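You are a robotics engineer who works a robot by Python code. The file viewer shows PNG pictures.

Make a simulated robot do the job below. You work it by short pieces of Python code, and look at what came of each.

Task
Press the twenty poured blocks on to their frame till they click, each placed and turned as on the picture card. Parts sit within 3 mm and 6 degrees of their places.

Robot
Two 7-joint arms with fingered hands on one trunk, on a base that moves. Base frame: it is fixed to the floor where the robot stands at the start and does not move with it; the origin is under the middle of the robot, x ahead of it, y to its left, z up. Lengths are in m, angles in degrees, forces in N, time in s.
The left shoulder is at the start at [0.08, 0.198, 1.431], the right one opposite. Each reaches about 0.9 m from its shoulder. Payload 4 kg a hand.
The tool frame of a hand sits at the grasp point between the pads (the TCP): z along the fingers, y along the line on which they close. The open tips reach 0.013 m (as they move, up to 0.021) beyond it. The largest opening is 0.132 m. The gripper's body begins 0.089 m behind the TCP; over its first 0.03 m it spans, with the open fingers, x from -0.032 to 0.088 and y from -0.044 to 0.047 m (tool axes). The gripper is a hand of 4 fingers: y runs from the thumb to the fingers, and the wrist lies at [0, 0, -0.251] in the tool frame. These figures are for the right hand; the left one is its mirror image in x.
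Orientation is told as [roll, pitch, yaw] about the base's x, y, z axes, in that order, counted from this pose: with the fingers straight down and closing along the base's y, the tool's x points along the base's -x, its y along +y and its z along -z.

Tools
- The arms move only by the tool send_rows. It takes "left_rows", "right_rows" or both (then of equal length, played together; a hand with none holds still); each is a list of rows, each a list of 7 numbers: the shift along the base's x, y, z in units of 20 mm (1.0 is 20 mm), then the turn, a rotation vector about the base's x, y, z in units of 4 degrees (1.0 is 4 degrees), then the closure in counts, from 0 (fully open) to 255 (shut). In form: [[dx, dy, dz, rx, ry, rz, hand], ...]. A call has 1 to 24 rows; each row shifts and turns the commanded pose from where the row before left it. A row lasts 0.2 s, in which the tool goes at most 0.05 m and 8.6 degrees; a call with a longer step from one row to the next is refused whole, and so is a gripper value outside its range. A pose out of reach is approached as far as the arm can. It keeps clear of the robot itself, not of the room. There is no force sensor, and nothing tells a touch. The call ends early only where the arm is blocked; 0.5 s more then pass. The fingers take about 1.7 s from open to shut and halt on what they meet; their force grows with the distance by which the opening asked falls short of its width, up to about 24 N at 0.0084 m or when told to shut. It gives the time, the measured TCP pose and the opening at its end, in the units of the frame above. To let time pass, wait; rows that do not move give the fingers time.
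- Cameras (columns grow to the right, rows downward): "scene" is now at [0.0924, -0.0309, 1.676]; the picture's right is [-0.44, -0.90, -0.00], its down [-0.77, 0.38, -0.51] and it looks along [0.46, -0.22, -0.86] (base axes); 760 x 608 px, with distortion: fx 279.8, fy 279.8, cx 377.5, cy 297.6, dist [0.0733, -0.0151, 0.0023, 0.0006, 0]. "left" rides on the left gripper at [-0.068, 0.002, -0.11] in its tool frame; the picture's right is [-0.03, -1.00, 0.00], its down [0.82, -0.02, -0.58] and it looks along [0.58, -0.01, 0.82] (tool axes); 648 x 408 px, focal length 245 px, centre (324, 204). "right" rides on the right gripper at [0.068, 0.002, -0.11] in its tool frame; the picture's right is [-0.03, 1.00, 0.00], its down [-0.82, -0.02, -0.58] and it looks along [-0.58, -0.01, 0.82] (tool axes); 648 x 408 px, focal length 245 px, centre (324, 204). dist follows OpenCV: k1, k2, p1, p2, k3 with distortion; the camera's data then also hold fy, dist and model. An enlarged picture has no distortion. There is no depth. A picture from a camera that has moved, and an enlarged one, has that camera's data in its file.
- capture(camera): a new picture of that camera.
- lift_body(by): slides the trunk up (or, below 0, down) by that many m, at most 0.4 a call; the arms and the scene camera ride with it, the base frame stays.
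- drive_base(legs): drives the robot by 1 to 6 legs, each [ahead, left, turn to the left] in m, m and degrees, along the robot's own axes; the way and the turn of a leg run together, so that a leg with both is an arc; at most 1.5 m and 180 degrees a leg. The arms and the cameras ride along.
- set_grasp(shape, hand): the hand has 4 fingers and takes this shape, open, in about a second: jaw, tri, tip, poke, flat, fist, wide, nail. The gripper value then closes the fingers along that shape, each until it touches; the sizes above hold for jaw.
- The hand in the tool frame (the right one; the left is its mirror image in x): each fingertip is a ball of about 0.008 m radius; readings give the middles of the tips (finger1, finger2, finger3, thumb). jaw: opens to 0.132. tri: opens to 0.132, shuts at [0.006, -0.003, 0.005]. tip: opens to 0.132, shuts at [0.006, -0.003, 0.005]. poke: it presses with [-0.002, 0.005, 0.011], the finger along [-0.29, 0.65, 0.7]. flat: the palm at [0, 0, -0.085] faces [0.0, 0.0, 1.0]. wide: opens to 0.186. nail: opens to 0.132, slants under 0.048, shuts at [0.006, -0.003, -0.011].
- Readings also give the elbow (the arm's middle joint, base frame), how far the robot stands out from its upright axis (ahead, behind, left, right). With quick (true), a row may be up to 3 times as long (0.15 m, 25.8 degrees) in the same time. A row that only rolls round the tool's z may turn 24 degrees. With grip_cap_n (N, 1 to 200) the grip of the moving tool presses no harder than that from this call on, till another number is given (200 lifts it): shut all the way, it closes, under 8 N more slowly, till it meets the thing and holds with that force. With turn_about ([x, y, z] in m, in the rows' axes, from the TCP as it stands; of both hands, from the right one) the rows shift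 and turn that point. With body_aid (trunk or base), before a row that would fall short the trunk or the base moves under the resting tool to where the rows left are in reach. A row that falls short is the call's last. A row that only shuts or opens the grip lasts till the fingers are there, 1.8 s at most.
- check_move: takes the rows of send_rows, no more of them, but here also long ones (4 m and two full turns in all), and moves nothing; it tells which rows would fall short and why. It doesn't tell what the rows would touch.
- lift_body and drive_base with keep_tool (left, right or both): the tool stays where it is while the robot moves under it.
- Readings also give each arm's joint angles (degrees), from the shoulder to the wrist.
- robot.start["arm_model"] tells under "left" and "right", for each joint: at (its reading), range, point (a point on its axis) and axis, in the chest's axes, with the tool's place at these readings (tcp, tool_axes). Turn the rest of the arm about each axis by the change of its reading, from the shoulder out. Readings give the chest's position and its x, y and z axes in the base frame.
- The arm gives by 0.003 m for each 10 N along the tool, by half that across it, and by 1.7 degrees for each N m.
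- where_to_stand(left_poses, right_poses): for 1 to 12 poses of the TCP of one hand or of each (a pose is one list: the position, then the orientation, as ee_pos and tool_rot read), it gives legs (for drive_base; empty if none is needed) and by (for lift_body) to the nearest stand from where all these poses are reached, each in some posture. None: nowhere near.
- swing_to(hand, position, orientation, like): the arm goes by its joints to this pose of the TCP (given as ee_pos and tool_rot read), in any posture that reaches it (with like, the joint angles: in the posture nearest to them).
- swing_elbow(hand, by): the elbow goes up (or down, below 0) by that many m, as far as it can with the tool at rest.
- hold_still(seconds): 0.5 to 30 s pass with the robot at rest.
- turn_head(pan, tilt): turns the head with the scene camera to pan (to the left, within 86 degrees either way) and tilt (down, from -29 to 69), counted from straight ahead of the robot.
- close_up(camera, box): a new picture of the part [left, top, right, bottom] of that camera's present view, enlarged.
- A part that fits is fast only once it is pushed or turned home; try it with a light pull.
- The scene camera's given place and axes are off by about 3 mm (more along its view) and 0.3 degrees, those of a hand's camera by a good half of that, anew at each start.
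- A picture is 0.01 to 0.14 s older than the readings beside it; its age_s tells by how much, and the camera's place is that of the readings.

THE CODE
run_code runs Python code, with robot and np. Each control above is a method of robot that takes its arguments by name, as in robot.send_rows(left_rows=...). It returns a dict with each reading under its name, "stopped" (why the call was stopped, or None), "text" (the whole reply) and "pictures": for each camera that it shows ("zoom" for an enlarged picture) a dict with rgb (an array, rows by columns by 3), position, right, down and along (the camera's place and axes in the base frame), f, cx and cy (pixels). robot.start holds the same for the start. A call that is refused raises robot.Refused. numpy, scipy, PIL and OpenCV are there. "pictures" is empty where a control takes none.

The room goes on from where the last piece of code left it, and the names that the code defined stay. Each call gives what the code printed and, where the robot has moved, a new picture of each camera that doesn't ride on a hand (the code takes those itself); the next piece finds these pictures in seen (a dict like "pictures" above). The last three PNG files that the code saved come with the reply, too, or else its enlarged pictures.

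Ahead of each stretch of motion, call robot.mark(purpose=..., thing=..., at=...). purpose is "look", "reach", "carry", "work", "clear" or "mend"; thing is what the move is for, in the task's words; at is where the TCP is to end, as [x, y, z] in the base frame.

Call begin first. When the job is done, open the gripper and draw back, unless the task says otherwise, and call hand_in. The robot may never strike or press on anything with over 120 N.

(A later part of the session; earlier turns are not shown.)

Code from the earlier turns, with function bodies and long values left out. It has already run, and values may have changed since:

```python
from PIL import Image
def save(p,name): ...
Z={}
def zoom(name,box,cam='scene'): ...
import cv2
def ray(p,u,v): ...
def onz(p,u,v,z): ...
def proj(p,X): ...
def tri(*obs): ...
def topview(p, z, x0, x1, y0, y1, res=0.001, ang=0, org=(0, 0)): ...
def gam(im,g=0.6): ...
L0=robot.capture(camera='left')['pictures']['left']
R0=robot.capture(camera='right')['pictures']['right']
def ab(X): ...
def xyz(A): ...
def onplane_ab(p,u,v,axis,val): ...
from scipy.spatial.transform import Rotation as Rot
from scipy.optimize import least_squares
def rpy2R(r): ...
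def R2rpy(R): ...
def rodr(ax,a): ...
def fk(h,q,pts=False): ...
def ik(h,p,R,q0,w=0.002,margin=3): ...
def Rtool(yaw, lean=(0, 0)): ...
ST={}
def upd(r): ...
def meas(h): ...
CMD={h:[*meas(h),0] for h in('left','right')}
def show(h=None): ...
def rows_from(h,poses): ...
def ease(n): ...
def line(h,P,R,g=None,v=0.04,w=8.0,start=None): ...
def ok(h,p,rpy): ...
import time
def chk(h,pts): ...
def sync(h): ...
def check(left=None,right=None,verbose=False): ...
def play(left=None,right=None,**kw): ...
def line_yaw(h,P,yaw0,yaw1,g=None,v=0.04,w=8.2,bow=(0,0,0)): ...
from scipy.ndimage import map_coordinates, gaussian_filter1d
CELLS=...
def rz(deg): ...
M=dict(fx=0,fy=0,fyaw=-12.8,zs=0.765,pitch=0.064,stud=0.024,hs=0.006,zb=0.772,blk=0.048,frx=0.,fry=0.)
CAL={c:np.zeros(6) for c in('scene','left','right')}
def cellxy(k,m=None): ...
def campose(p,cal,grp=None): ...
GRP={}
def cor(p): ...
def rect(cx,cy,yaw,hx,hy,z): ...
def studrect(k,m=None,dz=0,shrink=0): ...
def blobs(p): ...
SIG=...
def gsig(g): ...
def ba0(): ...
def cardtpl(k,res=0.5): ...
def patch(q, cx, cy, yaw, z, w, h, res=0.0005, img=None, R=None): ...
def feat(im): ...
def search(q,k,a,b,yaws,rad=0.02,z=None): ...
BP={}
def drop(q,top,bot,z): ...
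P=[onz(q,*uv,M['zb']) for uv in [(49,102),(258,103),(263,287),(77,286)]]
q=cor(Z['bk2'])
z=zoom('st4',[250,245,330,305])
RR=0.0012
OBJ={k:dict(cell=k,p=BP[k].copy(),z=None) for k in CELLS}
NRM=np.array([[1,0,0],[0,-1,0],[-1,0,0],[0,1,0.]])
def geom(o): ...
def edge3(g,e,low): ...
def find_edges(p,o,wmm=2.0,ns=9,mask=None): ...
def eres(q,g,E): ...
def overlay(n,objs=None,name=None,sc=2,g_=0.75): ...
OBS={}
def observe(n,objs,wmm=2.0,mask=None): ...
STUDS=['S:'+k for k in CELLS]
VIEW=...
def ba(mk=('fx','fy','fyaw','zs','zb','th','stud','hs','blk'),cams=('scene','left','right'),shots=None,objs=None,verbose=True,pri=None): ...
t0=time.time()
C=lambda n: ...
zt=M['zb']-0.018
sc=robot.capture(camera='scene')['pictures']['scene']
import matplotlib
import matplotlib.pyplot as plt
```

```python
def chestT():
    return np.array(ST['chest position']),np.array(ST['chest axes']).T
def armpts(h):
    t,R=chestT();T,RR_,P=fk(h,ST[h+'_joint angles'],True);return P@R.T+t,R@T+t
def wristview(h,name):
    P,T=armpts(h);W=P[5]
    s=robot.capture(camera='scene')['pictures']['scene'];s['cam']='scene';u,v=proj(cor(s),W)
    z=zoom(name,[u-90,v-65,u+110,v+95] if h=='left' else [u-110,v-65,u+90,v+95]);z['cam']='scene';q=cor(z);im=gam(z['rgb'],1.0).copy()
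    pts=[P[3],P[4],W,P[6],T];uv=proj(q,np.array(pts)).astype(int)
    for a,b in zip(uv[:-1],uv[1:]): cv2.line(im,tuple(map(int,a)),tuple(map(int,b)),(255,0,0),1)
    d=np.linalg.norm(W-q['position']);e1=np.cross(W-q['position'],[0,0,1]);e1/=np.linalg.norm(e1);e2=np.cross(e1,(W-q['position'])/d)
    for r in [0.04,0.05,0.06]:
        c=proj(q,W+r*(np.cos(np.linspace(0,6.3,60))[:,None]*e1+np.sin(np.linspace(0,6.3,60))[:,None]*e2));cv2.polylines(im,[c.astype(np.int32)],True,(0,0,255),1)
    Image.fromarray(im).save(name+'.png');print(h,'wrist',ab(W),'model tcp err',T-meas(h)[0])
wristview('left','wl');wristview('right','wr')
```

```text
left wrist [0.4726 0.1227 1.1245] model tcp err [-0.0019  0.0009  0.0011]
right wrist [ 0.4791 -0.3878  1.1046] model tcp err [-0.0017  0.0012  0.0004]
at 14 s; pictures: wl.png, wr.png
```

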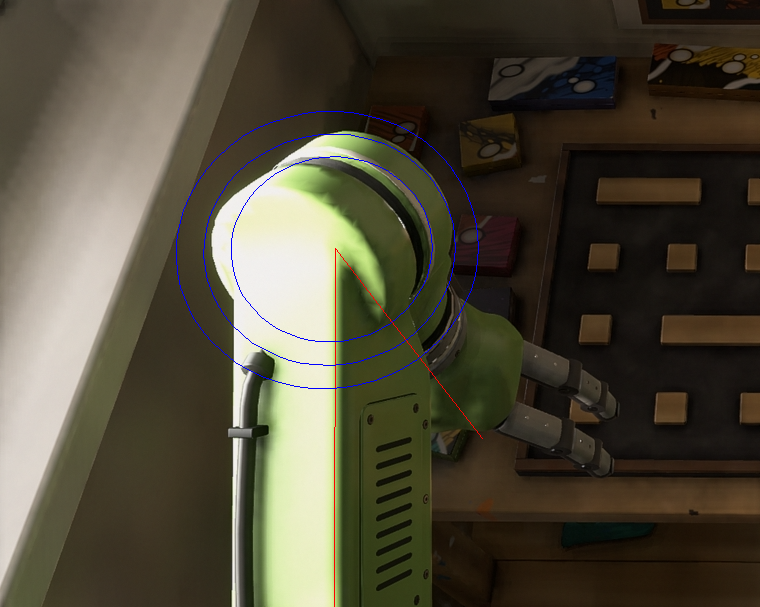

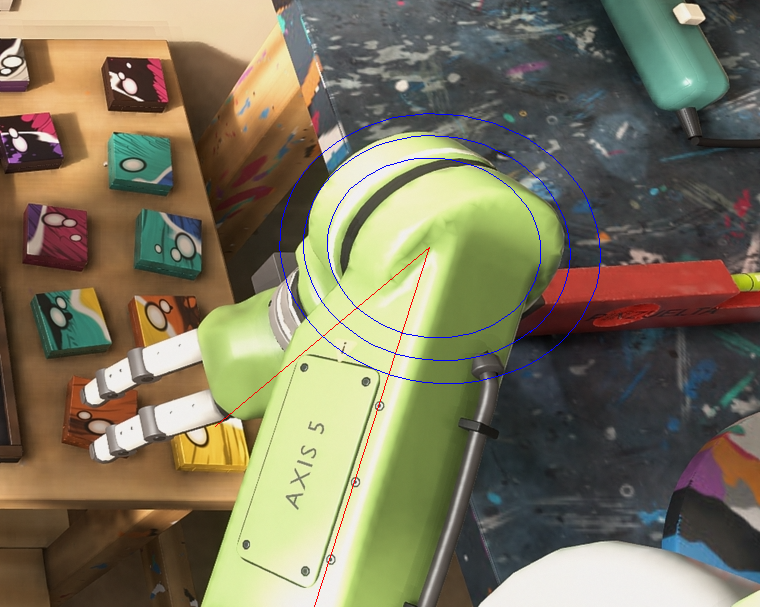

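```python
def polydist(P,c):
    return -cv2.pointPolygonTest((P[:,:2]*1000).astype(np.float32),(float(c[0]*1000),float(c[1]*1000)),True)
def blockpoly(k):
    n=CELLS[k][2];return rect(*OBJ[k]['p'],0.024,0.024+0.032*(n-1),0)
def room(k,ax,loose,extra=5):
    # ax: 'x' closing along the block's own up axis, 'y' along its own left axis ; free mm round the tips
    x,y,yaw=OBJ[k]['p'];n=CELLS[k][2];half=(0.024 if ax=='x' else 0.024+0.032*(n-1))+0.008+extra*1e-3
    out=[]
    for s in(1,-1):
        for t in(0.018,-0.018):
            c=np.array([x,y,0])+rz(yaw)@(np.array([s*half,t,0]) if ax=='x' else np.array([t,s*half,0]))
            for j in loose:
                if j!=k: out.append((polydist(blockpoly(j),c)-8,j))
            out.append((polydist(rect(M['fx'],M['fy'],M['fyaw'],0.144,0.208,0),c)-8,'rim'))
            out.append(((0.903-ab(c)[0])*1000-8,'wall'));out.append(((0.342-ab(c)[1])*1000-8,'lwall'))
    d={}
    for v,j in sorted(out): d.setdefault(j,round(v,1))
    return {j:v for j,v in d.items() if v<6}
for k in CELLS: print(k,'place A:',room(k,'x',CELLS),' place B:',room(k,'y',CELLS))
```

```text
r1c12 place A: {'r4c1': 5.6}  place B: {}
r1c3 place A: {}  place B: {'r4c2': 1.9, 'r2c2': 5.0}
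r1c4 place A: {'r4c3': 5.9}  place B: {}
r1c5 place A: {}  place B: {}
r1c6 place A: {'r3c1': 3.0}  place B: {'rim': 5.0}
r2c1 place A: {}  place B: {}
r2c2 place A: {}  place B: {}
r2c3 place A: {}  place B: {}
r2c45 place A: {'wall': np.float64(1.3)}  place B: {'r3c23': 5.1}
r2c6 place A: {'rim': -3.8}  place B: {}
r3c1 place A: {'r4c2': 3.9}  place B: {'r4c3': 1.3, 'r1c6': 2.5}
r3c23 place A: {'wall': np.float64(-2.7)}  place B: {'r2c45': 5.1}
r3c4 place A: {}  place B: {}
r3c5 place A: {}  place B: {}
r3c6 place A: {'rim': -1.4}  place B: {'r4c4': -4.2}
r4c1 place A: {'r1c12': -5.2}  place B: {}
r4c2 place A: {'r3c1': 3.1}  place B: {'r1c3': 3.5}
r4c3 place A: {'r3c1': 3.1}  place B: {'r1c4': 5.1}
r4c4 place A: {'r3c6': -3.3}  place B: {}
r4c56 place A: {}  place B: {}
at 14 s; pictures: none, as the robot has not moved
```

```python
def cnt(op): return float(np.clip(255*(1-op/0.132),0,255))
NS=[0]
def shot(h,box=None,tag=None):
    NS[0]+=1;g='%s%d'%(h[0],NS[0]+10);n=tag or g
    r=robot.close_up(camera=h,box=box) if box else robot.capture(camera=h)
    p=r['pictures']['zoom' if box else h];p['cam']=h;p['grp']=g;p['tcp']=meas(h);p['tips']=np.array(ST[h+'_fingertips']);Z[n]=p;return n
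def more(n,box,tag):
    p0=Z[n];p=robot.close_up(camera=p0['cam'],box=box)['pictures']['zoom']
    for k in('cam','grp','tcp','tips'): p[k]=p0[k]
    Z[tag]=p;return tag
def mk(purpose,thing,P): robot.mark(purpose=purpose,thing=thing,at=[round(float(v),4) for v in P])
k='r1c4';x,y,yaw=OBJ[k]['p'];tyaw=yaw+90;print(tyaw)
P=np.array([x,y,0.805]);mk('reach','poured block row 1 column 4 (yellow)',[x,y,0.766])
play(right=line('right',P,rpy2R([0,0,tyaw]),cnt(0.058),v=0.015));show('right');print(ST['right_fingertips'])
n=shot('right');print(n);overlay(n,[k,'r4c3','r4c2'])
s=zoom('tmp',[440,310,560,410])
```

```text
345.79953327119154
right ab [ 0.5071 -0.4257  0.8053] rot [0.3, -0.2, -14.6] err mm [ 0.  -0.3  0.3] deg [ 0.24 -0.27 -0.4 ] gap 0.0664 q [28.4, -28.3, 46.4, 89.5, 128.3, 137.7, 11.5]
t 15.2 stopped None chest [0.1305, -0.1152, 1.2931]
[[0.0181, 0.0393, 0.0038], [-0.0186, 0.0383, 0.0048], [-0.0174, -0.039, 0.0055], [0.0178, -0.0437, 0.0052]]
r11
at 15 s; pictures: scene, ov_r11.png, tmp.png
```

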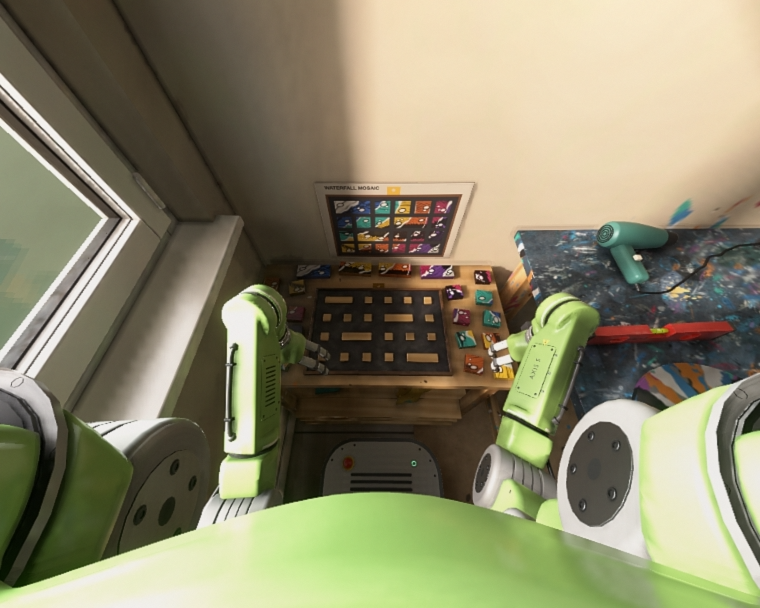

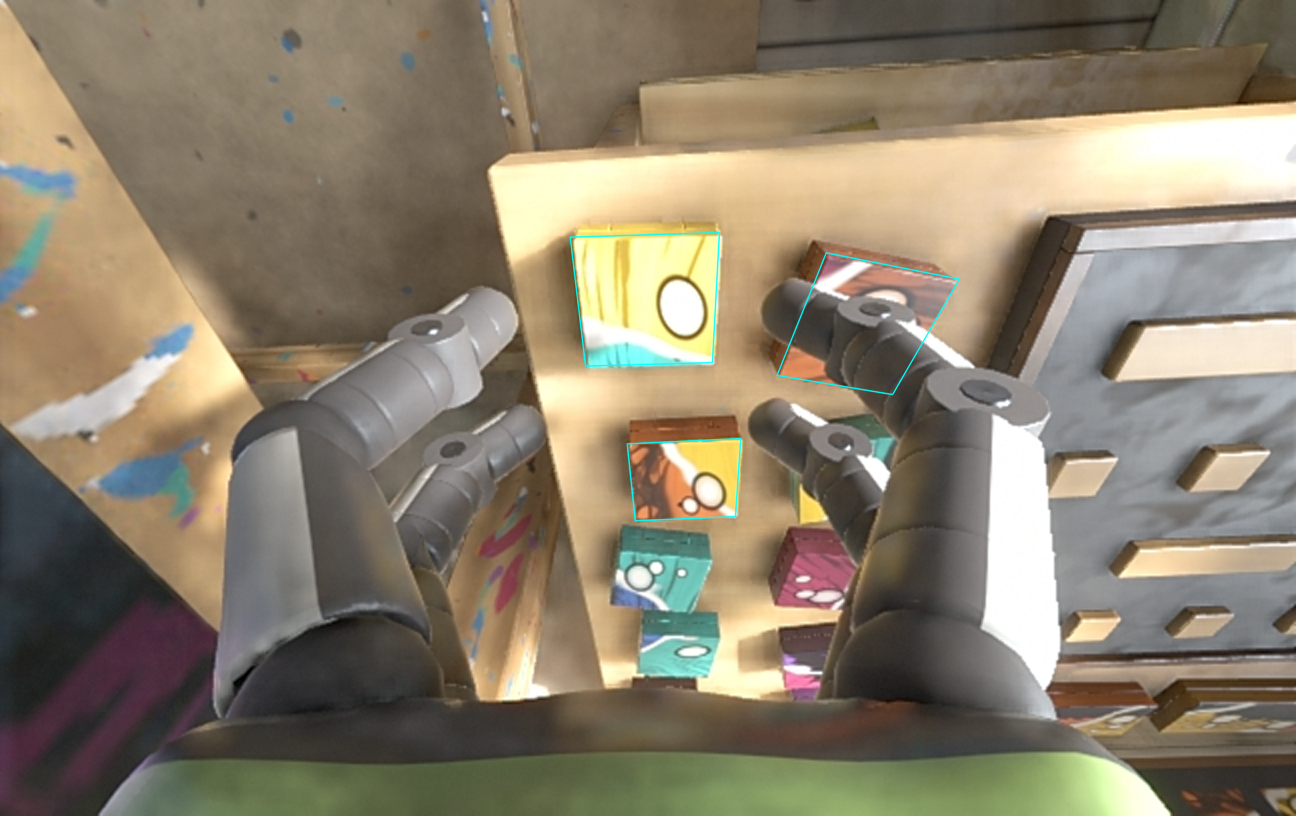

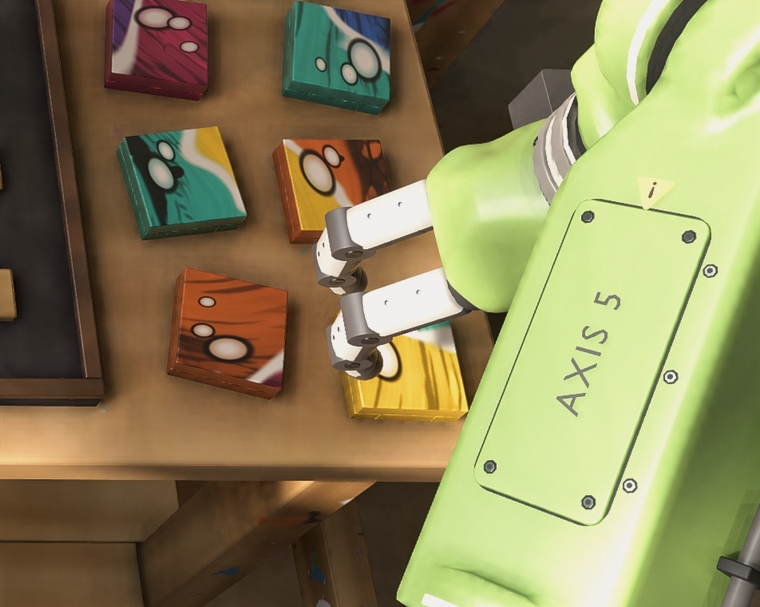

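```python
def shot(h,box=None,tag=None):
    NS[0]+=1;g='%s%d'%(h[0],NS[0]+10);n=tag or g
    r=robot.close_up(camera=h,box=box) if box else robot.capture(camera=h)
    if h+'_ee_pos' in r: upd(r)
    p=r['pictures']['zoom' if box else h];p['cam']=h;p['grp']=g;p['tcp']=meas(h);p['tips']=np.array(ST[h+'_fingertips']);Z[n]=p;return n
r=robot.capture(camera='right');print(list(r.keys()),r['text'][:900])
n=shot('right',[170,60,500,268]);show('right');print(Z[n]['tips'])
def tool2(n,X):
    p,R=Z[n]['tcp'];return (np.asarray(X)-p)@R
def intool(n,u,v,axis,val):
    q=cor(Z[n]);o,d=ray(q,u,v);p,R=Z[n]['tcp'];o=(o-p)@R;d=d@R;return o+d*(val-o[axis])/d[axis]
print('joint2 thumb',intool('r11',213,164,0,0.028),'f1',intool('r11',438,154,0,0.028),'joint1 f1',intool('r11',494,196,0,0.031))
print('joint2 f3',intool('r11',227,225,0,-0.009),'f2',intool('r11',421,220,0,-0.009))
q=cor(Z[n]);im=cv2.resize(Z[n]['rgb'],None,fx=2,fy=2,interpolation=cv2.INTER_CUBIC);p,R=Z[n]['tcp']
for t in Z[n]['tips']:
    X=p+R@t;u=(proj(q,X)+.5)*2;rad=0.008*q['f']/((X-q['position'])@q['along'])*2
    cv2.circle(im,tuple((u*16).astype(int)),int(rad*16),(255,0,0),1,cv2.LINE_AA,4)
Image.fromarray(im).save('tips.png')
```

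```text
['stopped', 'text', 'taken', 'pictures'] taken
right ab [ 0.5071 -0.4257  0.8053] rot [0.3, -0.2, -14.6] err mm [ 0.  -0.3  0.3] deg [ 0.24 -0.27 -0.4 ] gap 0.0664 q [28.4, -28.3, 46.4, 89.5, 128.3, 137.7, 11.5]
t 15.2 stopped None chest [0.1305, -0.1152, 1.2931]
[[ 0.0181  0.0393  0.0038]
 [-0.0186  0.0383  0.0048]
 [-0.0174 -0.039   0.0055]
 [ 0.0178 -0.0437  0.0052]]
joint2 thumb [ 0.028  -0.0412 -0.0271] f1 [ 0.028   0.0465 -0.022 ] joint1 f1 [ 0.031   0.0478 -0.0567]
joint2 f3 [-0.009  -0.0476 -0.0193] f2 [-0.009   0.0488 -0.0178]
at 15 s; pictures: tips.png
```

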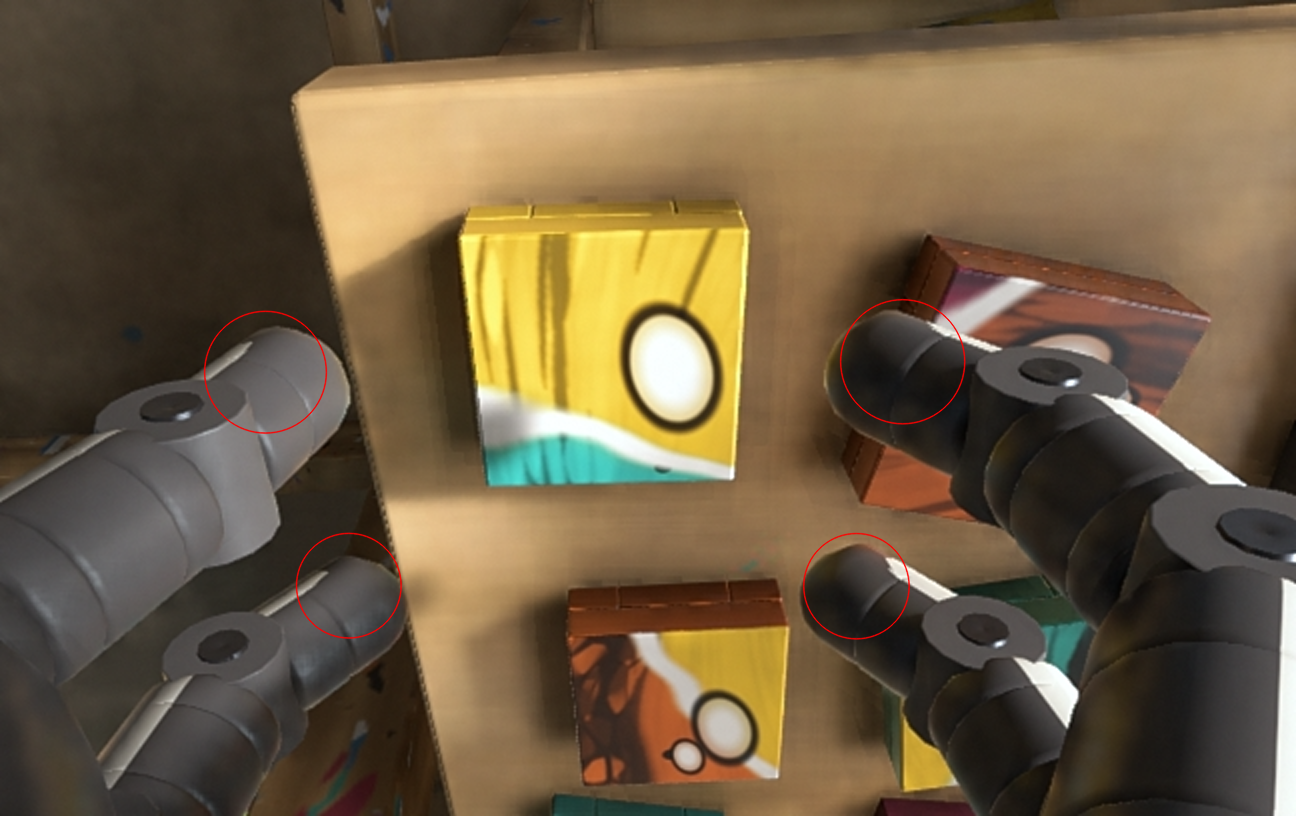

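```python
def fmask(n,op=None,extra=None):
    p0=Z[n];q=cor(p0);p,R=p0['tcp'];m=np.zeros(p0['rgb'].shape[:2],np.uint8)
    def ball(Xt,r):
        X=p+R@Xt;dep=(X-q['position'])@q['along']
        if dep<r*1.2: return None
        v=X-q['position'];D=np.linalg.norm(v);v/=D;e1=np.cross(v,q['down']);e1/=np.linalg.norm(e1);e2=np.cross(v,e1)
        a=np.linspace(0,2*np.pi,16,endpoint=False);rr=r*D/np.sqrt(D*D-r*r)
        Y=X+rr*(np.cos(a)[:,None]*e1+np.sin(a)[:,None]*e2);Y=Y[(Y-q['position'])@q['along']>0.004]
        return np.clip(proj(q,Y),-5000,5000)
    for t in p0['tips']:
        s=np.sign(t[1]);yt=abs(t[1]) if op is None else op/2+0.008;x=0.018*np.sign(t[0])
        ch_=[([x,s*yt,0.005],0.0092),([x,s*(0.047+(yt-0.037)*0.66),-0.02],0.0135),([x,s*(0.05+(yt-0.037)*0.3),-0.055],0.0175),([x,s*0.036,-0.09],0.02)]
        B=[ball(np.array(a),r) for a,r in ch_]
        for a,b in zip(B[:-1],B[1:]):
            if a is not None and b is not None and len(a) and len(b): cv2.fillConvexPoly(m,cv2.convexHull(np.vstack([a,b]).astype(np.int32)),1)
    v0=(338-204)/244.6*p0['f']+p0['cy']
    if v0<m.shape[0]: m[max(int(v0),0):]=1
    if extra is not None:
        c,Rb,hs,h,_=extra;Pl=np.array([[sx*(hs[0]+.001),sy*(hs[1]+.001),sz] for sx in(1,-1) for sy in(1,-1) for sz in(0.001,-h-0.001)])
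        cv2.fillConvexPoly(m,cv2.convexHull(proj(q,c+Pl@Rb.T).astype(np.int32)),1)
    return m
LOOSE=set(CELLS);SEATED={}
def hull(q,g,pad=0.0):
    c,Rb,hs,h,_=g;Pl=np.array([[sx*(hs[0]+pad),sy*(hs[1]+pad),sz] for sx in(1,-1) for sy in(1,-1) for sz in(pad,-h)]);X=c+Pl@Rb.T
    if ((X-q['position'])@q['along']).min()<0.02: return None
    return cv2.convexHull(np.clip(proj(q,X),-5000,5000).astype(np.int32))
def visible_objs(): return list(LOOSE)+['P:'+k for k in SEATED]+['S:'+k for k in CELLS if k not in SEATED]
def look(n,wmm=2.0,op=None,held=None,maxd=0.33,only=None):
    p=Z[n];q=cor(p);base=fmask(n,op,held) if p['cam']!='scene' else np.zeros(p['rgb'].shape[:2],np.uint8)
    objs=sorted(visible_objs(),key=lambda o:np.linalg.norm(geom(o)[0]-q['position']));acc=base.copy();used=[]
    for o in objs:
        g=geom(o);hl=hull(q,g,0.0005)
        if hl is None: continue
        if (p['cam']=='scene' or np.linalg.norm(g[0]-q['position'])<maxd) and (only is None or o in only):
            observe(n,[o],wmm,acc)
            if (n,o) in OBS: used.append(o)
        if not o.startswith('S:'): cv2.fillConvexPoly(acc,hl,1)
    return used
print(look('r11',op=0.058));print(look('r12',op=0.058))
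Z['r12']['grp']='r11'
t0=time.time();ba();print(time.time()-t0,GRP['r11'].round(2),ab([*OBJ['r1c4']['p'][:2],0]),OBJ['r1c4']['p'][2])
im=Z['r11']['rgb'].copy();m=fmask('r11',0.058);im[m>0]=im[m>0]//2+np.array([100,0,0],np.uint8);Image.fromarray(im).save('mask.png');overlay('r11')
```

```text
['r1c4', 'r4c3', 'r4c2', 'r1c3', 'S:r4c56', 'r1c6']
['r1c4', 'r4c3', 'r4c2']
n 5015 median |r| 0.16 inl 0.95
{'fx': '0.59902(0.00120)', 'fy': '-0.21485(0.00115)', 'fyaw': '-12.59386(0.10893)', 'zs': '0.75965(0.00152)', 'zb': '0.75793(0.00153)', 'th': '0.01736(0.00011)', 'stud': '0.02359(0.00008)', 'hs': '0.00652(0.00016)', 'blk': '0.04761(0.00006)'}
scene [-1.53  2.4   6.22 -0.05 -0.55 -0.04] [1.32 1.37 1.63 0.09 0.09 0.11]
left [-1.39 -0.44  1.16  0.08  0.12  0.13] [1.09 1.2  1.63 0.1  0.1  0.11]
right [ 0.84  1.32 -2.91 -0.09  0.11 -0.05] [1.07 1.17 1.59 0.08 0.1  0.1 ]
frame ab [ 0.6317 -0.0768  0.    ]
14.61085033416748 [-0.6  -0.2   0.22 -0.01  0.02 -0.04] [ 0.5078 -0.4254  0.    ] 255.79973566127165
at 15 s; pictures: mask.png, ov_r11.png
```

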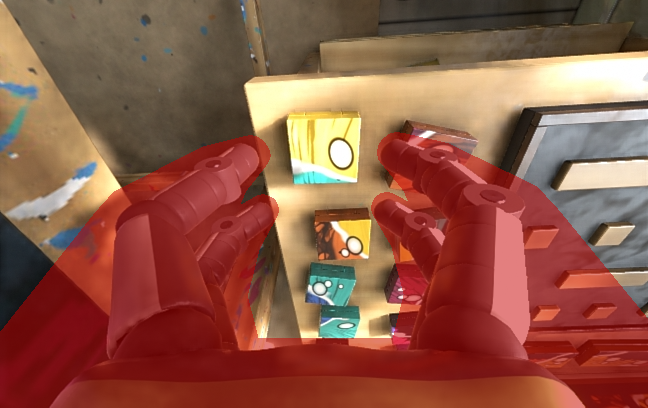

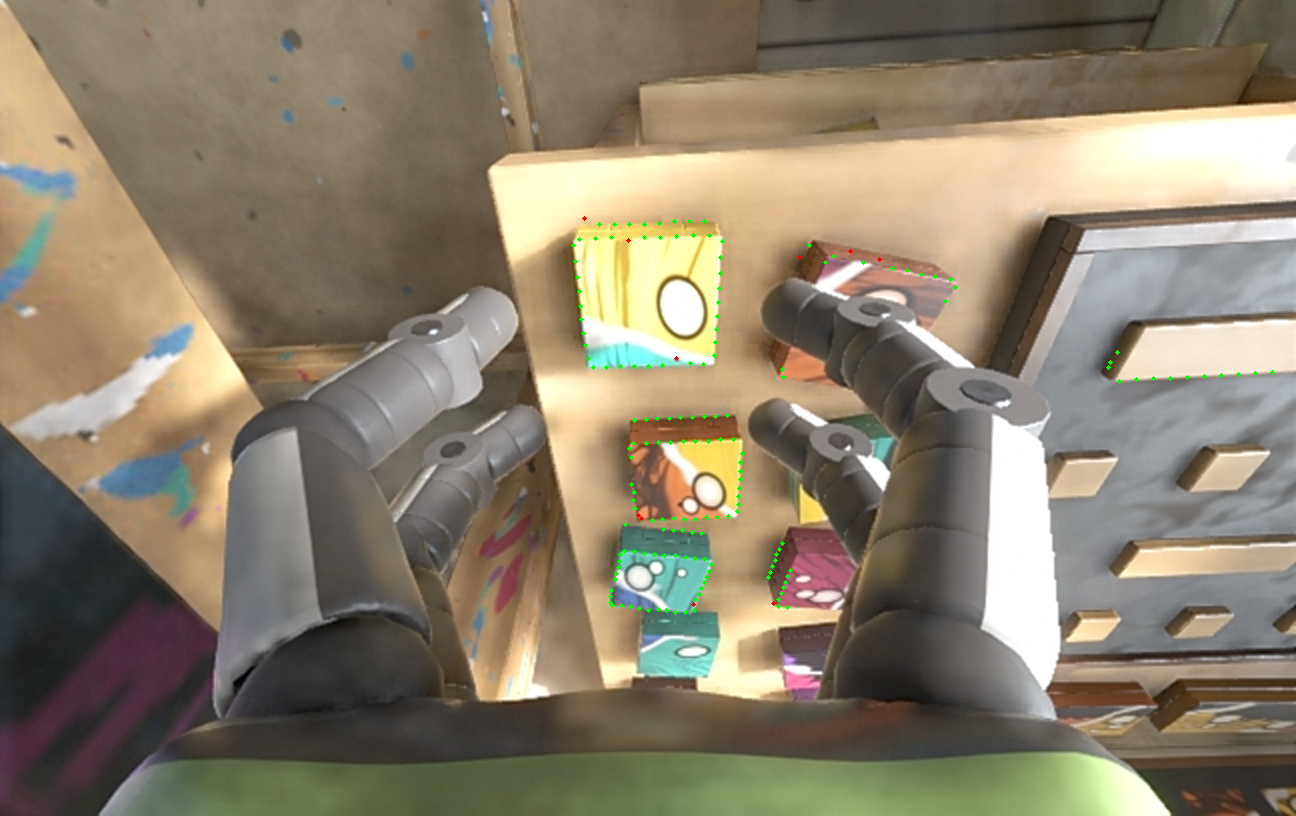

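```python
import inspect
def fmask(n,op=None,extra=None):
    p0=Z[n];q=cor(p0);p,R=p0['tcp'];m=np.zeros(p0['rgb'].shape[:2],np.uint8)
    def ball(Xt,r):
        X=p+R@Xt;dep=(X-q['position'])@q['along']
        if dep<r*1.2: return None
        v=X-q['position'];D=np.linalg.norm(v);v/=D;e1=np.cross(v,q['down']);e1/=np.linalg.norm(e1);e2=np.cross(v,e1)
        a=np.linspace(0,2*np.pi,16,endpoint=False);rr=r*D/np.sqrt(D*D-r*r)
        Y=X+rr*(np.cos(a)[:,None]*e1+np.sin(a)[:,None]*e2);Y=Y[(Y-q['position'])@q['along']>0.004]
        return np.clip(proj(q,Y),-5000,5000)
    for t in p0['tips']:
        s=np.sign(t[1]);yt=abs(t[1]) if op is None else op/2+0.008;x=0.018*np.sign(t[0])
        ch_=[([x,s*yt,0.005],0.009),([x,s*(0.0455+(yt-0.037)*0.66),-0.02],0.0125),([x,s*(0.049+(yt-0.037)*0.3),-0.055],0.0145),([x,s*0.036,-0.088],0.0135)]
        B=[ball(np.array(a),r) for a,r in ch_]
        for a,b in zip(B[:-1],B[1:]):
            if a is not None and b is not None and len(a) and len(b): cv2.fillConvexPoly(m,cv2.convexHull(np.vstack([a,b]).astype(np.int32)),1)
    v0=(338-204)/244.6*p0['f']+p0['cy']
    if v0<m.shape[0]: m[max(int(v0),0):]=1
    if extra is not None: cv2.fillConvexPoly(m,hull(q,extra,0.001),1)
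    return m
def tips(h): print('tips',(np.array(ST[h+'_fingertips'])*1000).round(1).tolist())
x,y,yaw=OBJ[k]['p'];P=np.array([x,y,M['zb']-0.0005])
mk('reach','poured block row 1 column 4 (yellow)',P)
seq=line('right',P,rpy2R([0,0,yaw+90+0.2]),cnt(0.056),v=0.018)
play(right=seq);show('right');tips('right')
n=shot('right',[170,60,500,268]);overlay(n,[k])
```

```text
right ab [ 0.5081 -0.426   0.7579] rot [0.3, -0.1, -14.6] err mm [ 0.1 -0.6  0.5] deg [ 0.27 -0.17 -0.6 ] gap 0.0561 q [28.0, -24.5, 37.3, 88.2, 135.9, 126.3, 19.4]
t 16.6 stopped None chest [0.1305, -0.1153, 1.2931]
tips [[18.3, 35.8, 4.3], [-17.4, 35.7, 4.5], [-18.7, -36.4, 4.8], [18.2, -36.1, 5.8]]
at 17 s; pictures: scene, ov_r13.png
```

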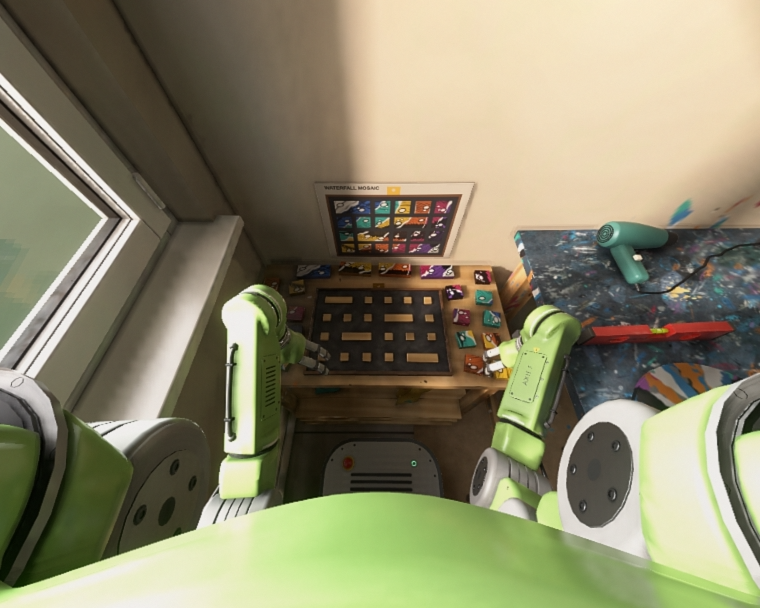

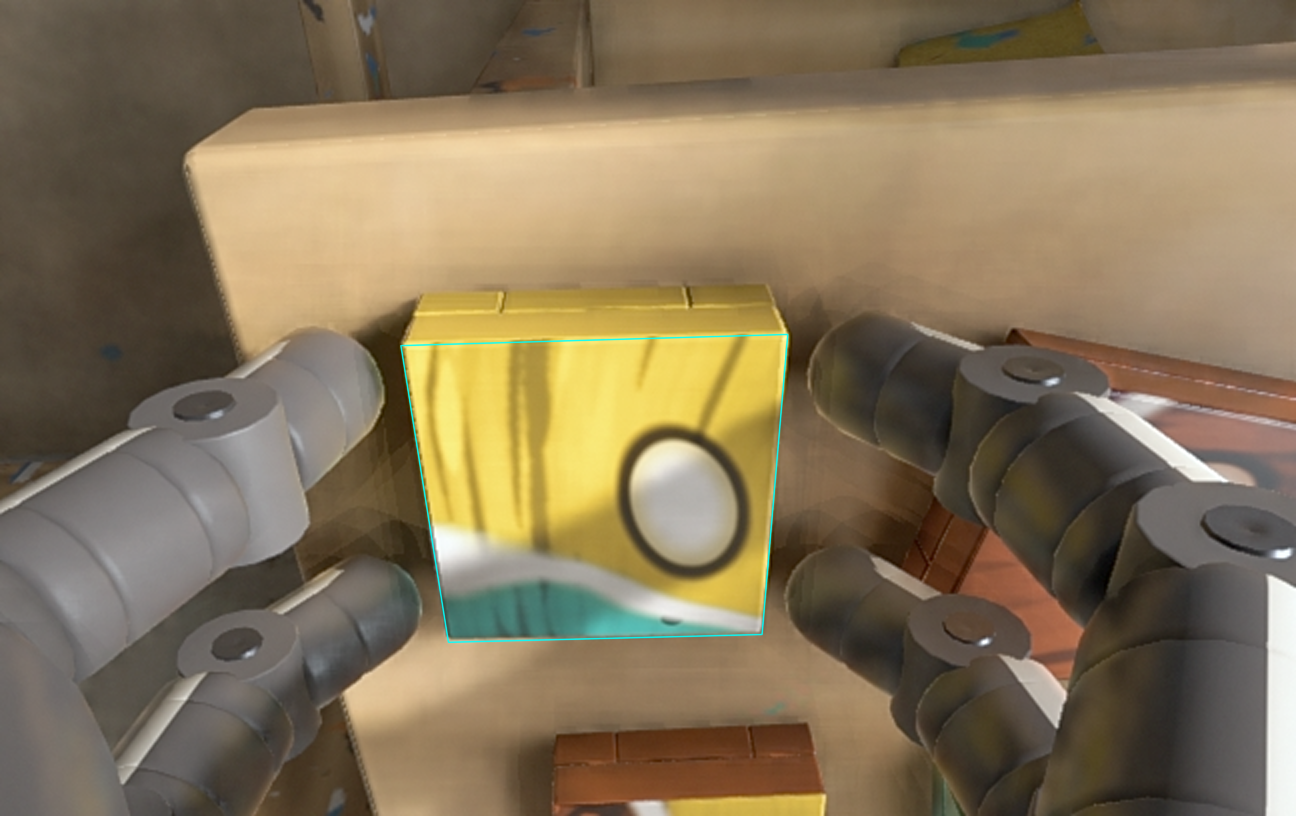

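```python
TIPOBS=[]
def tip_edges(n,op,W=16,angs=np.radians(np.arange(-75,46,10))):
    p0=Z[n];q=cor(p0);p,R=p0['tcp'];im=p0['rgb'].astype(np.float32);out=[]
    for sx in(1,-1):
        for sy in(1,-1):
            t=np.array([0.018*sx,sy*(op/2+0.008),0.005]);X=p+R@t;u=proj(q,X);rad=0.008*q['f']/((X-q['position'])@q['along'])
            j2=proj(q,p+R@np.array([0.018*sx,sy*(0.0455+(op/2+0.008-0.037)*0.66),-0.02]));ax=(u-j2)/np.linalg.norm(u-j2)
            for a in np.radians(np.arange(-80,81,10)):
                d=np.array([[np.cos(a),-np.sin(a)],[np.sin(a),np.cos(a)]])@ax;ks=np.arange(rad*0.62,rad*1.35,0.25)
                pts=u+ks[:,None]*d;pr=np.stack([map_coordinates(im[...,c],[pts[:,1],pts[:,0]],order=1) for c in range(3)],-1)
                gr=gaussian_filter1d(pr,3,axis=0,order=1)*4;m=np.abs(gr[:,0]-gr[:,2])+0.5*np.linalg.norm(gr,axis=1);j=m.argmax()
                if 3<j<len(ks)-3 and m[j]>4: out.append((*t,*pts[j]))
    return np.array(out)
def tipres(n,E,rad,cal=None):
    p0=Z[n];o,R=campose(p0,CAL[p0['cam']] if cal is None else cal)
    # nominal mount, in tool axes
    mir=np.array([1,1,1]) ;pt,Rt=p0['tcp']
    X=pt+E[:,:3]@Rt.T-o;d=np.c_[(E[:,3]-p0['cx']+.5)/p0['f'],(E[:,4]-p0['cy']+.5)/p0['f'],np.ones(len(E))]@R.T;d/=np.linalg.norm(d,axis=1)[:,None]
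    return (np.linalg.norm(np.cross(X,d),axis=1)-rad)*1000
for n,op in [('r13',0.056),('r12',0.058)]:
    E=tip_edges(n,op)
    s=least_squares(lambda x:tipres(n,E,x[3]*1e-3,np.r_[x[:3],CAL['right'][3:]]),[0,0,0,8],loss='cauchy',f_scale=0.2);print(n,len(E),s.x,np.median(np.abs(s.fun)))
    s=least_squares(lambda x:tipres(n,E,8e-3,np.r_[x[:3],CAL['right'][3:]]),[0,0,0],loss='cauchy',f_scale=0.2);print(n,len(E),s.x,np.median(np.abs(s.fun)))
    pt,Rt=Z[n]['tcp'];print('nominal mount',(Z[n]['position']-pt)@Rt,Z[n]['along']@Rt)
im=cv2.resize(Z['r13']['rgb'],None,fx=2,fy=2,interpolation=cv2.INTER_CUBIC)
for e in tip_edges('r13',0.056): cv2.circle(im,(int(e[3]*2+1),int(e[4]*2+1)),2,(255,0,0),-1)
Image.fromarray(im).save('tips.png')
```

```text
r13 68 [ 0.2292 -0.6347 -2.5662  7.9063] 0.22676079358828438
r13 68 [ 0.2342 -0.769  -2.2801] 0.22220645034603995
nominal mount [ 0.069   0.002  -0.1093] [-0.5761 -0.0146  0.8172]
r12 60 [ 1.2714 -1.3249  0.0253  7.6071] 0.21004906798571854
r12 60 [ 1.0881 -1.6979  0.8461] 0.24753057129525605
nominal mount [ 0.0681  0.0007 -0.1093] [-0.5753 -0.0146  0.8178]
at 17 s; pictures: tips.png
```

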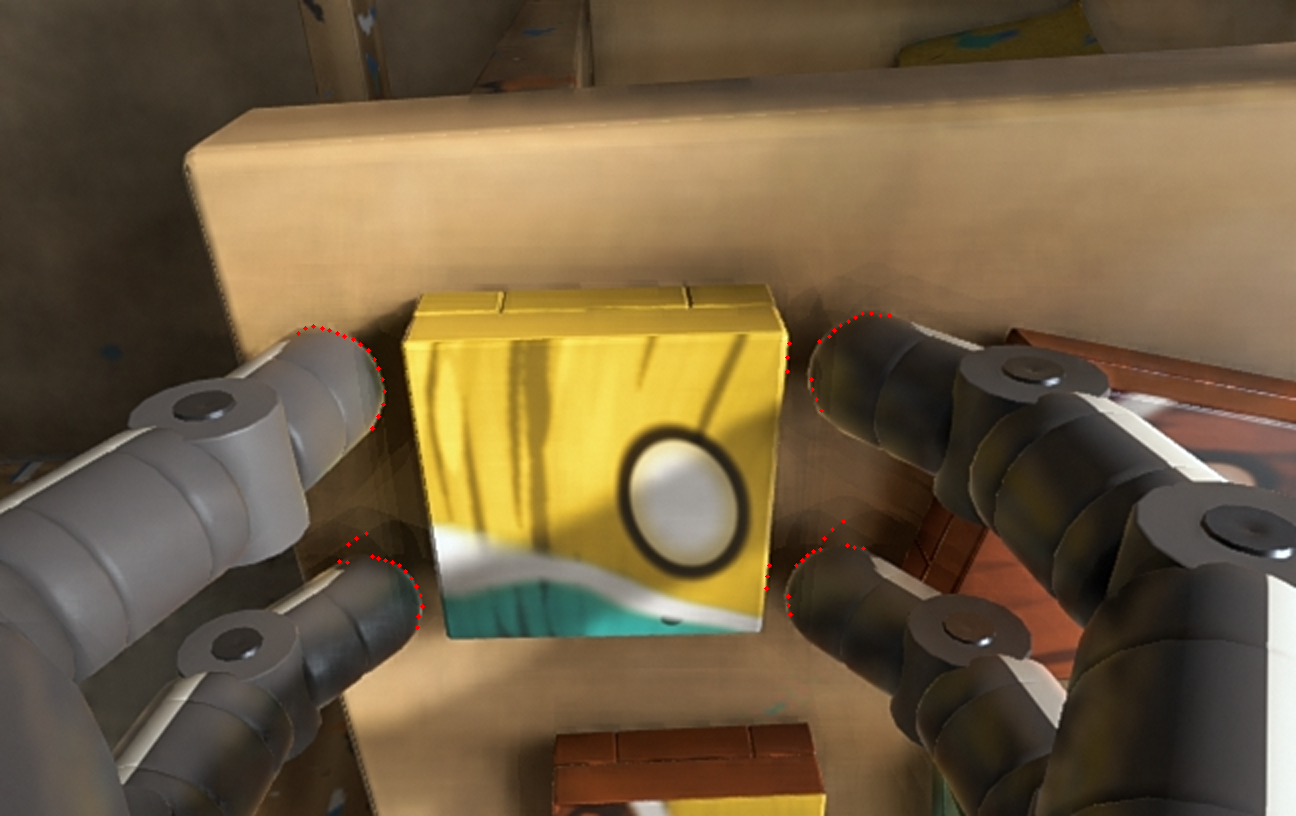

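```python
MOUNT={'right':np.array([0.0683,0.0017,-0.1097]),'left':np.array([-0.0683,0.0017,-0.1097])}
n=shot('left',[60,90,590,260]);Z[n]['grp']='l2';nl=n
pt,Rt=Z[n]['tcp'];print('left mount',(Z[n]['position']-pt)@Rt,Z[n]['along']@Rt)
for nm,hh in [('left0',None)]: print('start mount',(L0['position']-np.array(robot.start['left_ee_pos']))@rpy2R(robot.start['left_tool_rot']),(R0['position']-np.array(robot.start['right_ee_pos']))@rpy2R(robot.start['right_tool_rot']))
def tipcal(ns,op):
    h=Z[ns[0]]['cam'];Es=[]
    for n in ns:
        pt,Rt=Z[n]['tcp'];Z[n]['tcp']=(np.array(Z[n]['position'])-Rt@MOUNT[h],Rt);Es.append(tip_edges(n,op))
    s=least_squares(lambda x:np.concatenate([tipres(n,E,8e-3,np.r_[x[:3],CAL[h][3:]]) for n,E in zip(ns,Es) if len(E)]),[0,0,0],loss='cauchy',f_scale=0.2);print(h,[len(E) for E in Es],s.x,np.median(np.abs(s.fun)));return s.x,Es
cr,_=tipcal(['r13'],0.056)
a1=more(nl,[90,110,290,240],'lt_a');a2=more(nl,[380,110,580,240],'lt_b')
cl,Es=tipcal([nl],0.132)
im=cv2.resize(gam(Z[nl]['rgb']),None,fx=2,fy=2,interpolation=cv2.INTER_CUBIC)
for e in Es[0]: cv2.circle(im,(int(e[3]*2+1),int(e[4]*2+1)),2,(255,0,0),-1)
Image.fromarray(im).save('tips.png')
```

```text
left mount [-0.0681  0.0018 -0.1126] [ 0.5752 -0.0156  0.8179]
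start mount [-0.0672  0.0012 -0.1104] [ 0.0698 -0.001  -0.1095]
right [68] [ 0.6639 -1.5036 -2.8308] 0.1686327209900612
left [61] [-1.4383 -0.6373  0.3313] 0.17136390493488302
at 17 s; pictures: tips.png
```

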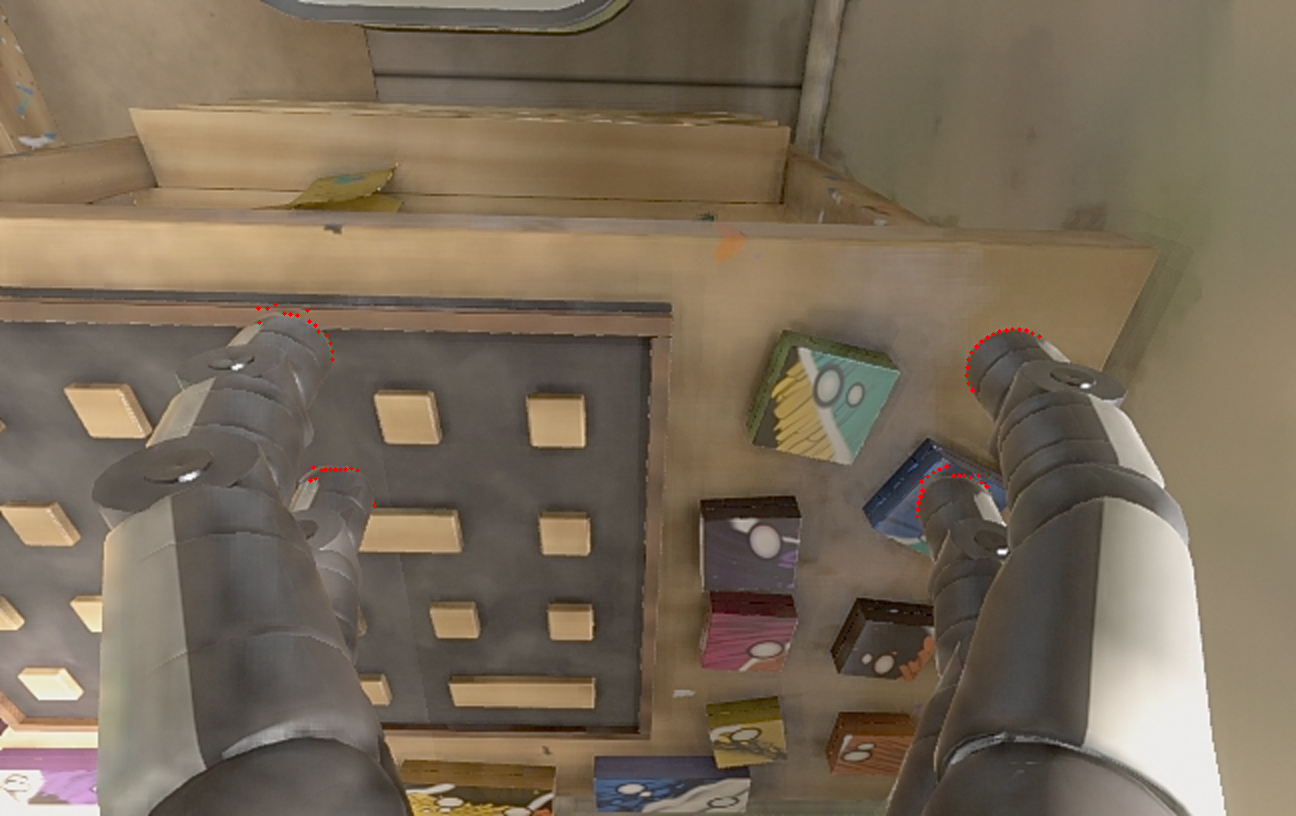

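```python
MU={'scene':np.zeros(6),'right':np.r_[cr,0,0,0],'left':np.r_[cl,0,0,0]}
SIG['right'][:3]=[.35,.35,.6];SIG['left'][:3]=[.4,.4,.7]
def gsig(g): return np.array([.8,.8,.8,.1,.1,.1])*(1.5 if g[1:] in('0','1') else 1)
def ba(mk=('fx','fy','fyaw','zs','zb','th','stud','hs','blk'),cams=('scene','left','right'),shots=None,objs=None,verbose=True,pri=None,its=4,groups=None,ovars=None):
    items=[(n,o,E) for (n,o),E in OBS.items() if shots is None or n in shots]
    gs=sorted({Z[n]['grp'] for n,_,_ in items}) if groups is None else groups
    os_=sorted({o for _,o,_ in items if not o.startswith('S:')}) if objs is None else list(objs)
    for g in gs: GRP.setdefault(g,np.zeros(6))
    var=[('M',k) for k in mk]+[('C',c,i) for c in cams for i in range(6)]+[('G',g,i) for g in gs for i in range(6)]+[('O',o,i) for o in os_ for i in range(3)]
    def get(v): return M[v[1]] if v[0]=='M' else {'C':CAL,'G':GRP}[v[0]][v[1]][v[2]] if v[0]!='O' else OBJ[v[1]]['p'][v[2]]
    def put(v,x):
        if v[0]=='M': M[v[1]]=float(x)
        elif v[0]=='O': OBJ[v[1]]['p'][v[2]]=x
        else: {'C':CAL,'G':GRP}[v[0]][v[1]][v[2]]=x
    def step(v): return 1e-3 if v[0] in'CG' or v[1]=='fyaw' or (v[0]=='O' and v[2]==2) else 1e-6
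    off=np.cumsum([0]+[len(E) for _,_,E in items])
    def res(sel):
        Q={};G={};o_={}
        for i in sel:
            n,o,E=items[i]
            if n not in Q: Q[n]=cor(Z[n])
            if o not in G: G[o]=geom(o)
            o_[i]=eres(Q[n],G[o],E)
        return o_
    def dep(v):
        if v[0]=='M':
            st=v[1] in('fx','fy','fyaw','zs','stud','hs','pitch');return [i for i,(n,o,E) in enumerate(items) if o.startswith('S:')==st]
        return [i for i,(n,o,E) in enumerate(items) if (v[0]=='C' and Z[n]['cam']==v[1]) or (v[0]=='G' and Z[n]['grp']==v[1]) or (v[0]=='O' and o==v[1])]
    deps=[dep(v) for v in var]
    P0=dict(blk=(0.048,0.0004),th=(0.018,0.001),stud=(0.0245,0.002),hs=(0.007,0.003));P0.update(pri or {})
    for it in range(its):
        r0=res(range(len(items)));r=np.concatenate([r0[i] for i in range(len(items))])
        if it%3==0:
            J=np.zeros((len(r),len(var)))
            for j,v in enumerate(var):
                x=get(v);put(v,x+step(v));r1=res(deps[j]);put(v,x)
                for i in deps[j]: J[off[i]:off[i+1],j]=(r1[i]-r0[i])/step(v)
        w=1/(1+(r/(0.9 if it else 2.0))**2)/1.2**2
        A=J.T@(J*w[:,None]);b=-J.T@(w*r)
        for j,v in enumerate(var):
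            mu,s=(MU[v[1]][v[2]],SIG[v[1]][v[2]]) if v[0]=='C' else (0,gsig(v[1])[v[2]]) if v[0]=='G' else P0[v[1]] if v[0]=='M' and v[1] in P0 else (get(v),0.02 if step(v)<1e-4 else 20)
            A[j,j]+=1/s**2;b[j]+=(mu-get(v))/s**2
        dx=np.linalg.solve(A,b)
        for v,d in zip(var,dx): put(v,get(v)+d)
    sd=np.sqrt(np.diag(np.linalg.inv(A)))
    if verbose:
        print('n',len(r),'median |r|',np.median(np.abs(r)).round(2),'inl',np.mean(np.abs(r)<1).round(2))
        print({k:'%.5f(%.5f)'%(M[k],sd[i]) for i,k in enumerate(mk)})
        for c in cams: j=var.index(('C',c,0));print(c,CAL[c].round(2),sd[j:j+6].round(2))
        print('frame ab',ab([M['fx'],M['fy'],0]))
    return dict(zip(var,sd))
def truetcp(n):
    # tool pose as the fitted picture shows it
    p=Z[n];g=GRP.get(p['grp'],np.zeros(6));Rt=p['tcp'][1]
    Rc=np.array([p['right'],p['down'],p['along']]).T;Rt=Rot.from_rotvec(np.radians(g[3:])).as_matrix()@Rc@RMOUNT[p['cam']].T
    U,_,Vt=np.linalg.svd(Rt);Rt=U@Vt
    return np.array(p['position'])+g[:3]*1e-3-Rt@MOUNT[p['cam']],Rt
def relR(n):
    p=Z[n];return p['tcp'][1].T@np.array([p['right'],p['down'],p['along']]).T
RMOUNT={'right':Rot.from_matrix([relR('r11'),relR('r13'),rpy2R(robot.start['right_tool_rot']).T@np.array([R0['right'],R0['down'],R0['along']]).T]).mean().as_matrix(),
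        'left':Rot.from_matrix([relR(nl),rpy2R(robot.start['left_tool_rot']).T@np.array([L0['right'],L0['down'],L0['along']]).T]).mean().as_matrix()}
print(RMOUNT)
print(look('r13',op=0.056));ba(its=6)
print({g:v.round(2).tolist() for g,v in GRP.items()})
p,R=truetcp('r13');c=geom(k)[0];print('true tcp-cmd',(p-CMD['right'][0])*1000,'block top in tool',(c-p)@R*1000,'yaw',R2rpy(R),OBJ[k]['p'][2])
```

```text
{'right': array([[-0.0243, -0.8167, -0.5766],
       [ 0.9997, -0.0195, -0.0145],
       [ 0.0007, -0.5768,  0.8169]]), 'left': array([[-0.0253,  0.8169,  0.5762],
       [-0.9997, -0.0208, -0.0144],
       [ 0.0002, -0.5764,  0.8172]])}
['r1c4', 'r4c2']
n 5064 median |r| 0.16 inl 0.95
{'fx': '0.59754(0.00056)', 'fy': '-0.21502(0.00065)', 'fyaw': '-12.71930(0.09000)', 'zs': '0.75858(0.00061)', 'zb': '0.75687(0.00063)', 'th': '0.01735(0.00008)', 'stud': '0.02360(0.00007)', 'hs': '0.00651(0.00013)', 'blk': '0.04761(0.00005)'}
scene [-1.64  3.89  6.28 -0.06 -0.49  0.07] [1.04 1.08 0.91 0.09 0.09 0.11]
left [-1.46 -0.83  0.73  0.11  0.07  0.21] [0.37 0.38 0.61 0.1  0.1  0.11]
right [ 0.66 -1.28 -3.19 -0.1   0.06  0.06] [0.33 0.34 0.54 0.07 0.09 0.09]
frame ab [ 0.6303 -0.0773  0.    ]
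{'l2': [-0.35, -0.01, -0.88, 0.05, 0.02, -0.03], 'r0': [0.15, 0.84, 0.99, -0.01, 0.01, -0.02], 'r2': [0.95, 0.24, -0.26, 0.01, -0.02, 0.05], 's0': [0.17, 0.11, 0.07, 0.03, 0.0, 0.01], 's1': [-0.04, -0.01, -0.14, 0.02, -0.02, 0.02], 's2': [-0.15, 0.09, -0.28, 0.01, -0.0, 0.0], 'r11': [-0.75, -0.41, 0.5, 0.02, -0.01, -0.05], 'r13': [0.18, -0.32, 0.52, -0.01, -0.0, 0.0]}
true tcp-cmd [-0.3401 -0.5135  0.5741] block top in tool [1.9913 0.2502 1.1357] yaw [  0.2399  -0.0734 -14.5313] 255.64120494812758
at 17 s; pictures: none, as the robot has not moved
```

```python
def sstep(x): x=np.clip(x,0,1);return x*x*(3-2*x)
def yawof(R): return np.degrees(np.arctan2(-R[0,1],R[1,1]))   # yaw of the tool's y axis from base y
def split(R):
    # R = tilt @ rpy2R([0,0,yaw]); tilt = smallest turn taking straight-down to the tool's z
    z=R[:,2];ax=np.cross([0,0,-1.],z);s=np.linalg.norm(ax);tv=ax/s*np.arcsin(min(s,1)) if s>1e-9 else np.zeros(3)
    return tv,yawof(Rot.from_rotvec(-tv).as_matrix()@R)
YAW={'left':167.3,'right':-14.0}
def uyaw(h,R):
    y=split(R)[1];return YAW[h]+(y-YAW[h]+180)%360-180
def arc(h,P,R,yaw1,g=None,up0=0.015,h0=0.05,h1=0.04,dn1=0.0,v=0.045,w=8.2,via=None,rot=(0.05,0.95),gr=(0.05,0.5),d0=None,d1=None,start=None,tl=None):
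    p0,R0_,g0=start or CMD[h];g=g0 if g is None else g
    t0,_=split(R0_);t1,y1=split(R);y0=uyaw(h,R0_);y1=yaw1+(y1-yaw1+180)%360-180
    d0=np.array([0,0,1.]) if d0 is None else d0;d1=np.array([0,0,1.]) if d1 is None else d1
    A=p0+d0*up0;D=P+d1*dn1;B=A+d0*h0;Cc=D+d1*h1
    t=np.linspace(0,1,400)[:,None];cur=(1-t)**3*A+3*(1-t)**2*t*B+3*(1-t)*t*t*Cc+t**3*D;lat=(3*t*t-2*t**3)[:,0]
    if via is not None: cur=cur+np.asarray(via)*(4*lat*(1-lat))[:,None]
    n0=40 if up0>0 else 0;n1=40 if dn1>0 else 0
    pos=np.vstack([p0+d0*up0*np.linspace(0,1,n0,endpoint=False)[:,None],cur,D-d1*dn1*np.linspace(0,1,n1+1)[1:,None]]);lat=np.r_[np.zeros(n0),lat,np.ones(n1)]
    fr=np.clip((lat-rot[0])/(rot[1]-rot[0]),0,1);fr=0.7*fr+0.3*sstep(fr)
    ft=fr if tl is None else sstep((lat-tl[0])/(tl[1]-tl[0]))
    yw=y0+(y1-y0)*fr;tv=t0+(t1-t0)*ft[:,None]
    ds=np.linalg.norm(np.diff(pos,axis=0),axis=1);S=np.r_[0,np.cumsum(ds)];de=np.minimum(S,S[-1]-S)[1:]
    vv=np.minimum(v,0.009+0.75*de)
    da=np.hypot(np.abs(np.diff(yw)),np.degrees(np.linalg.norm(np.diff(tv,axis=0),axis=1)))
    T=np.r_[0,np.cumsum(np.maximum(ds/vv,da/w)+1e-9)];n=int(np.ceil(T[-1]));idx=np.interp(np.arange(1,n+1)*T[-1]/n,T,np.arange(len(T)))
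    I=lambda a:np.interp(idx,np.arange(len(T)),a);out=[]
    X=np.stack([I(pos[:,i]) for i in range(3)],1);Y=I(yw);TV=np.stack([I(tv[:,i]) for i in range(3)],1);Lt=I(lat)
    for i in range(n): out.append((X[i],Rot.from_rotvec(TV[i]).as_matrix()@rpy2R([0,0,Y[i]]),g0+(g-g0)*float(np.clip((Lt[i]-gr[0])/(gr[1]-gr[0]),0,1))))
    out[-1]=(np.array(P,float),R,g);return out,y1
HELD={}
h='right';p,R=truetcp('r13');c=geom(k)[0]
d=np.array([c[0],c[1],c[2]-0.0003])-p;Rn=rz(OBJ[k]['p'][2]+90-split(R)[1])@CMD[h][1];Pn=CMD[h][0]+d
mk('reach','poured block row 1 column 4 (yellow)',Pn)
play(right=[(Pn,Rn,CMD[h][2]),(Pn,Rn,cnt(0.0395))]);show(h);tips(h)
n=shot(h,[170,60,500,268]);overlay(n,[k])
```

```text
right ab [ 0.5063 -0.4263  0.7567] rot [0.1, 0.0, -13.9] err mm [ 0.2 -1.3  0.7] deg [ 0.1  -0.02 -0.07] gap 0.0431 q [28.1, -24.8, 37.1, 88.4, 136.1, 125.8, 19.0]
t 18.1 stopped None chest [0.1305, -0.1153, 1.2931]
tips [[18.0, 28.6, 5.1], [-17.5, 28.9, 4.8], [-18.1, -28.9, 5.8], [17.9, -29.2, 4.9]]
at 18 s; pictures: scene, ov_r15.png
```

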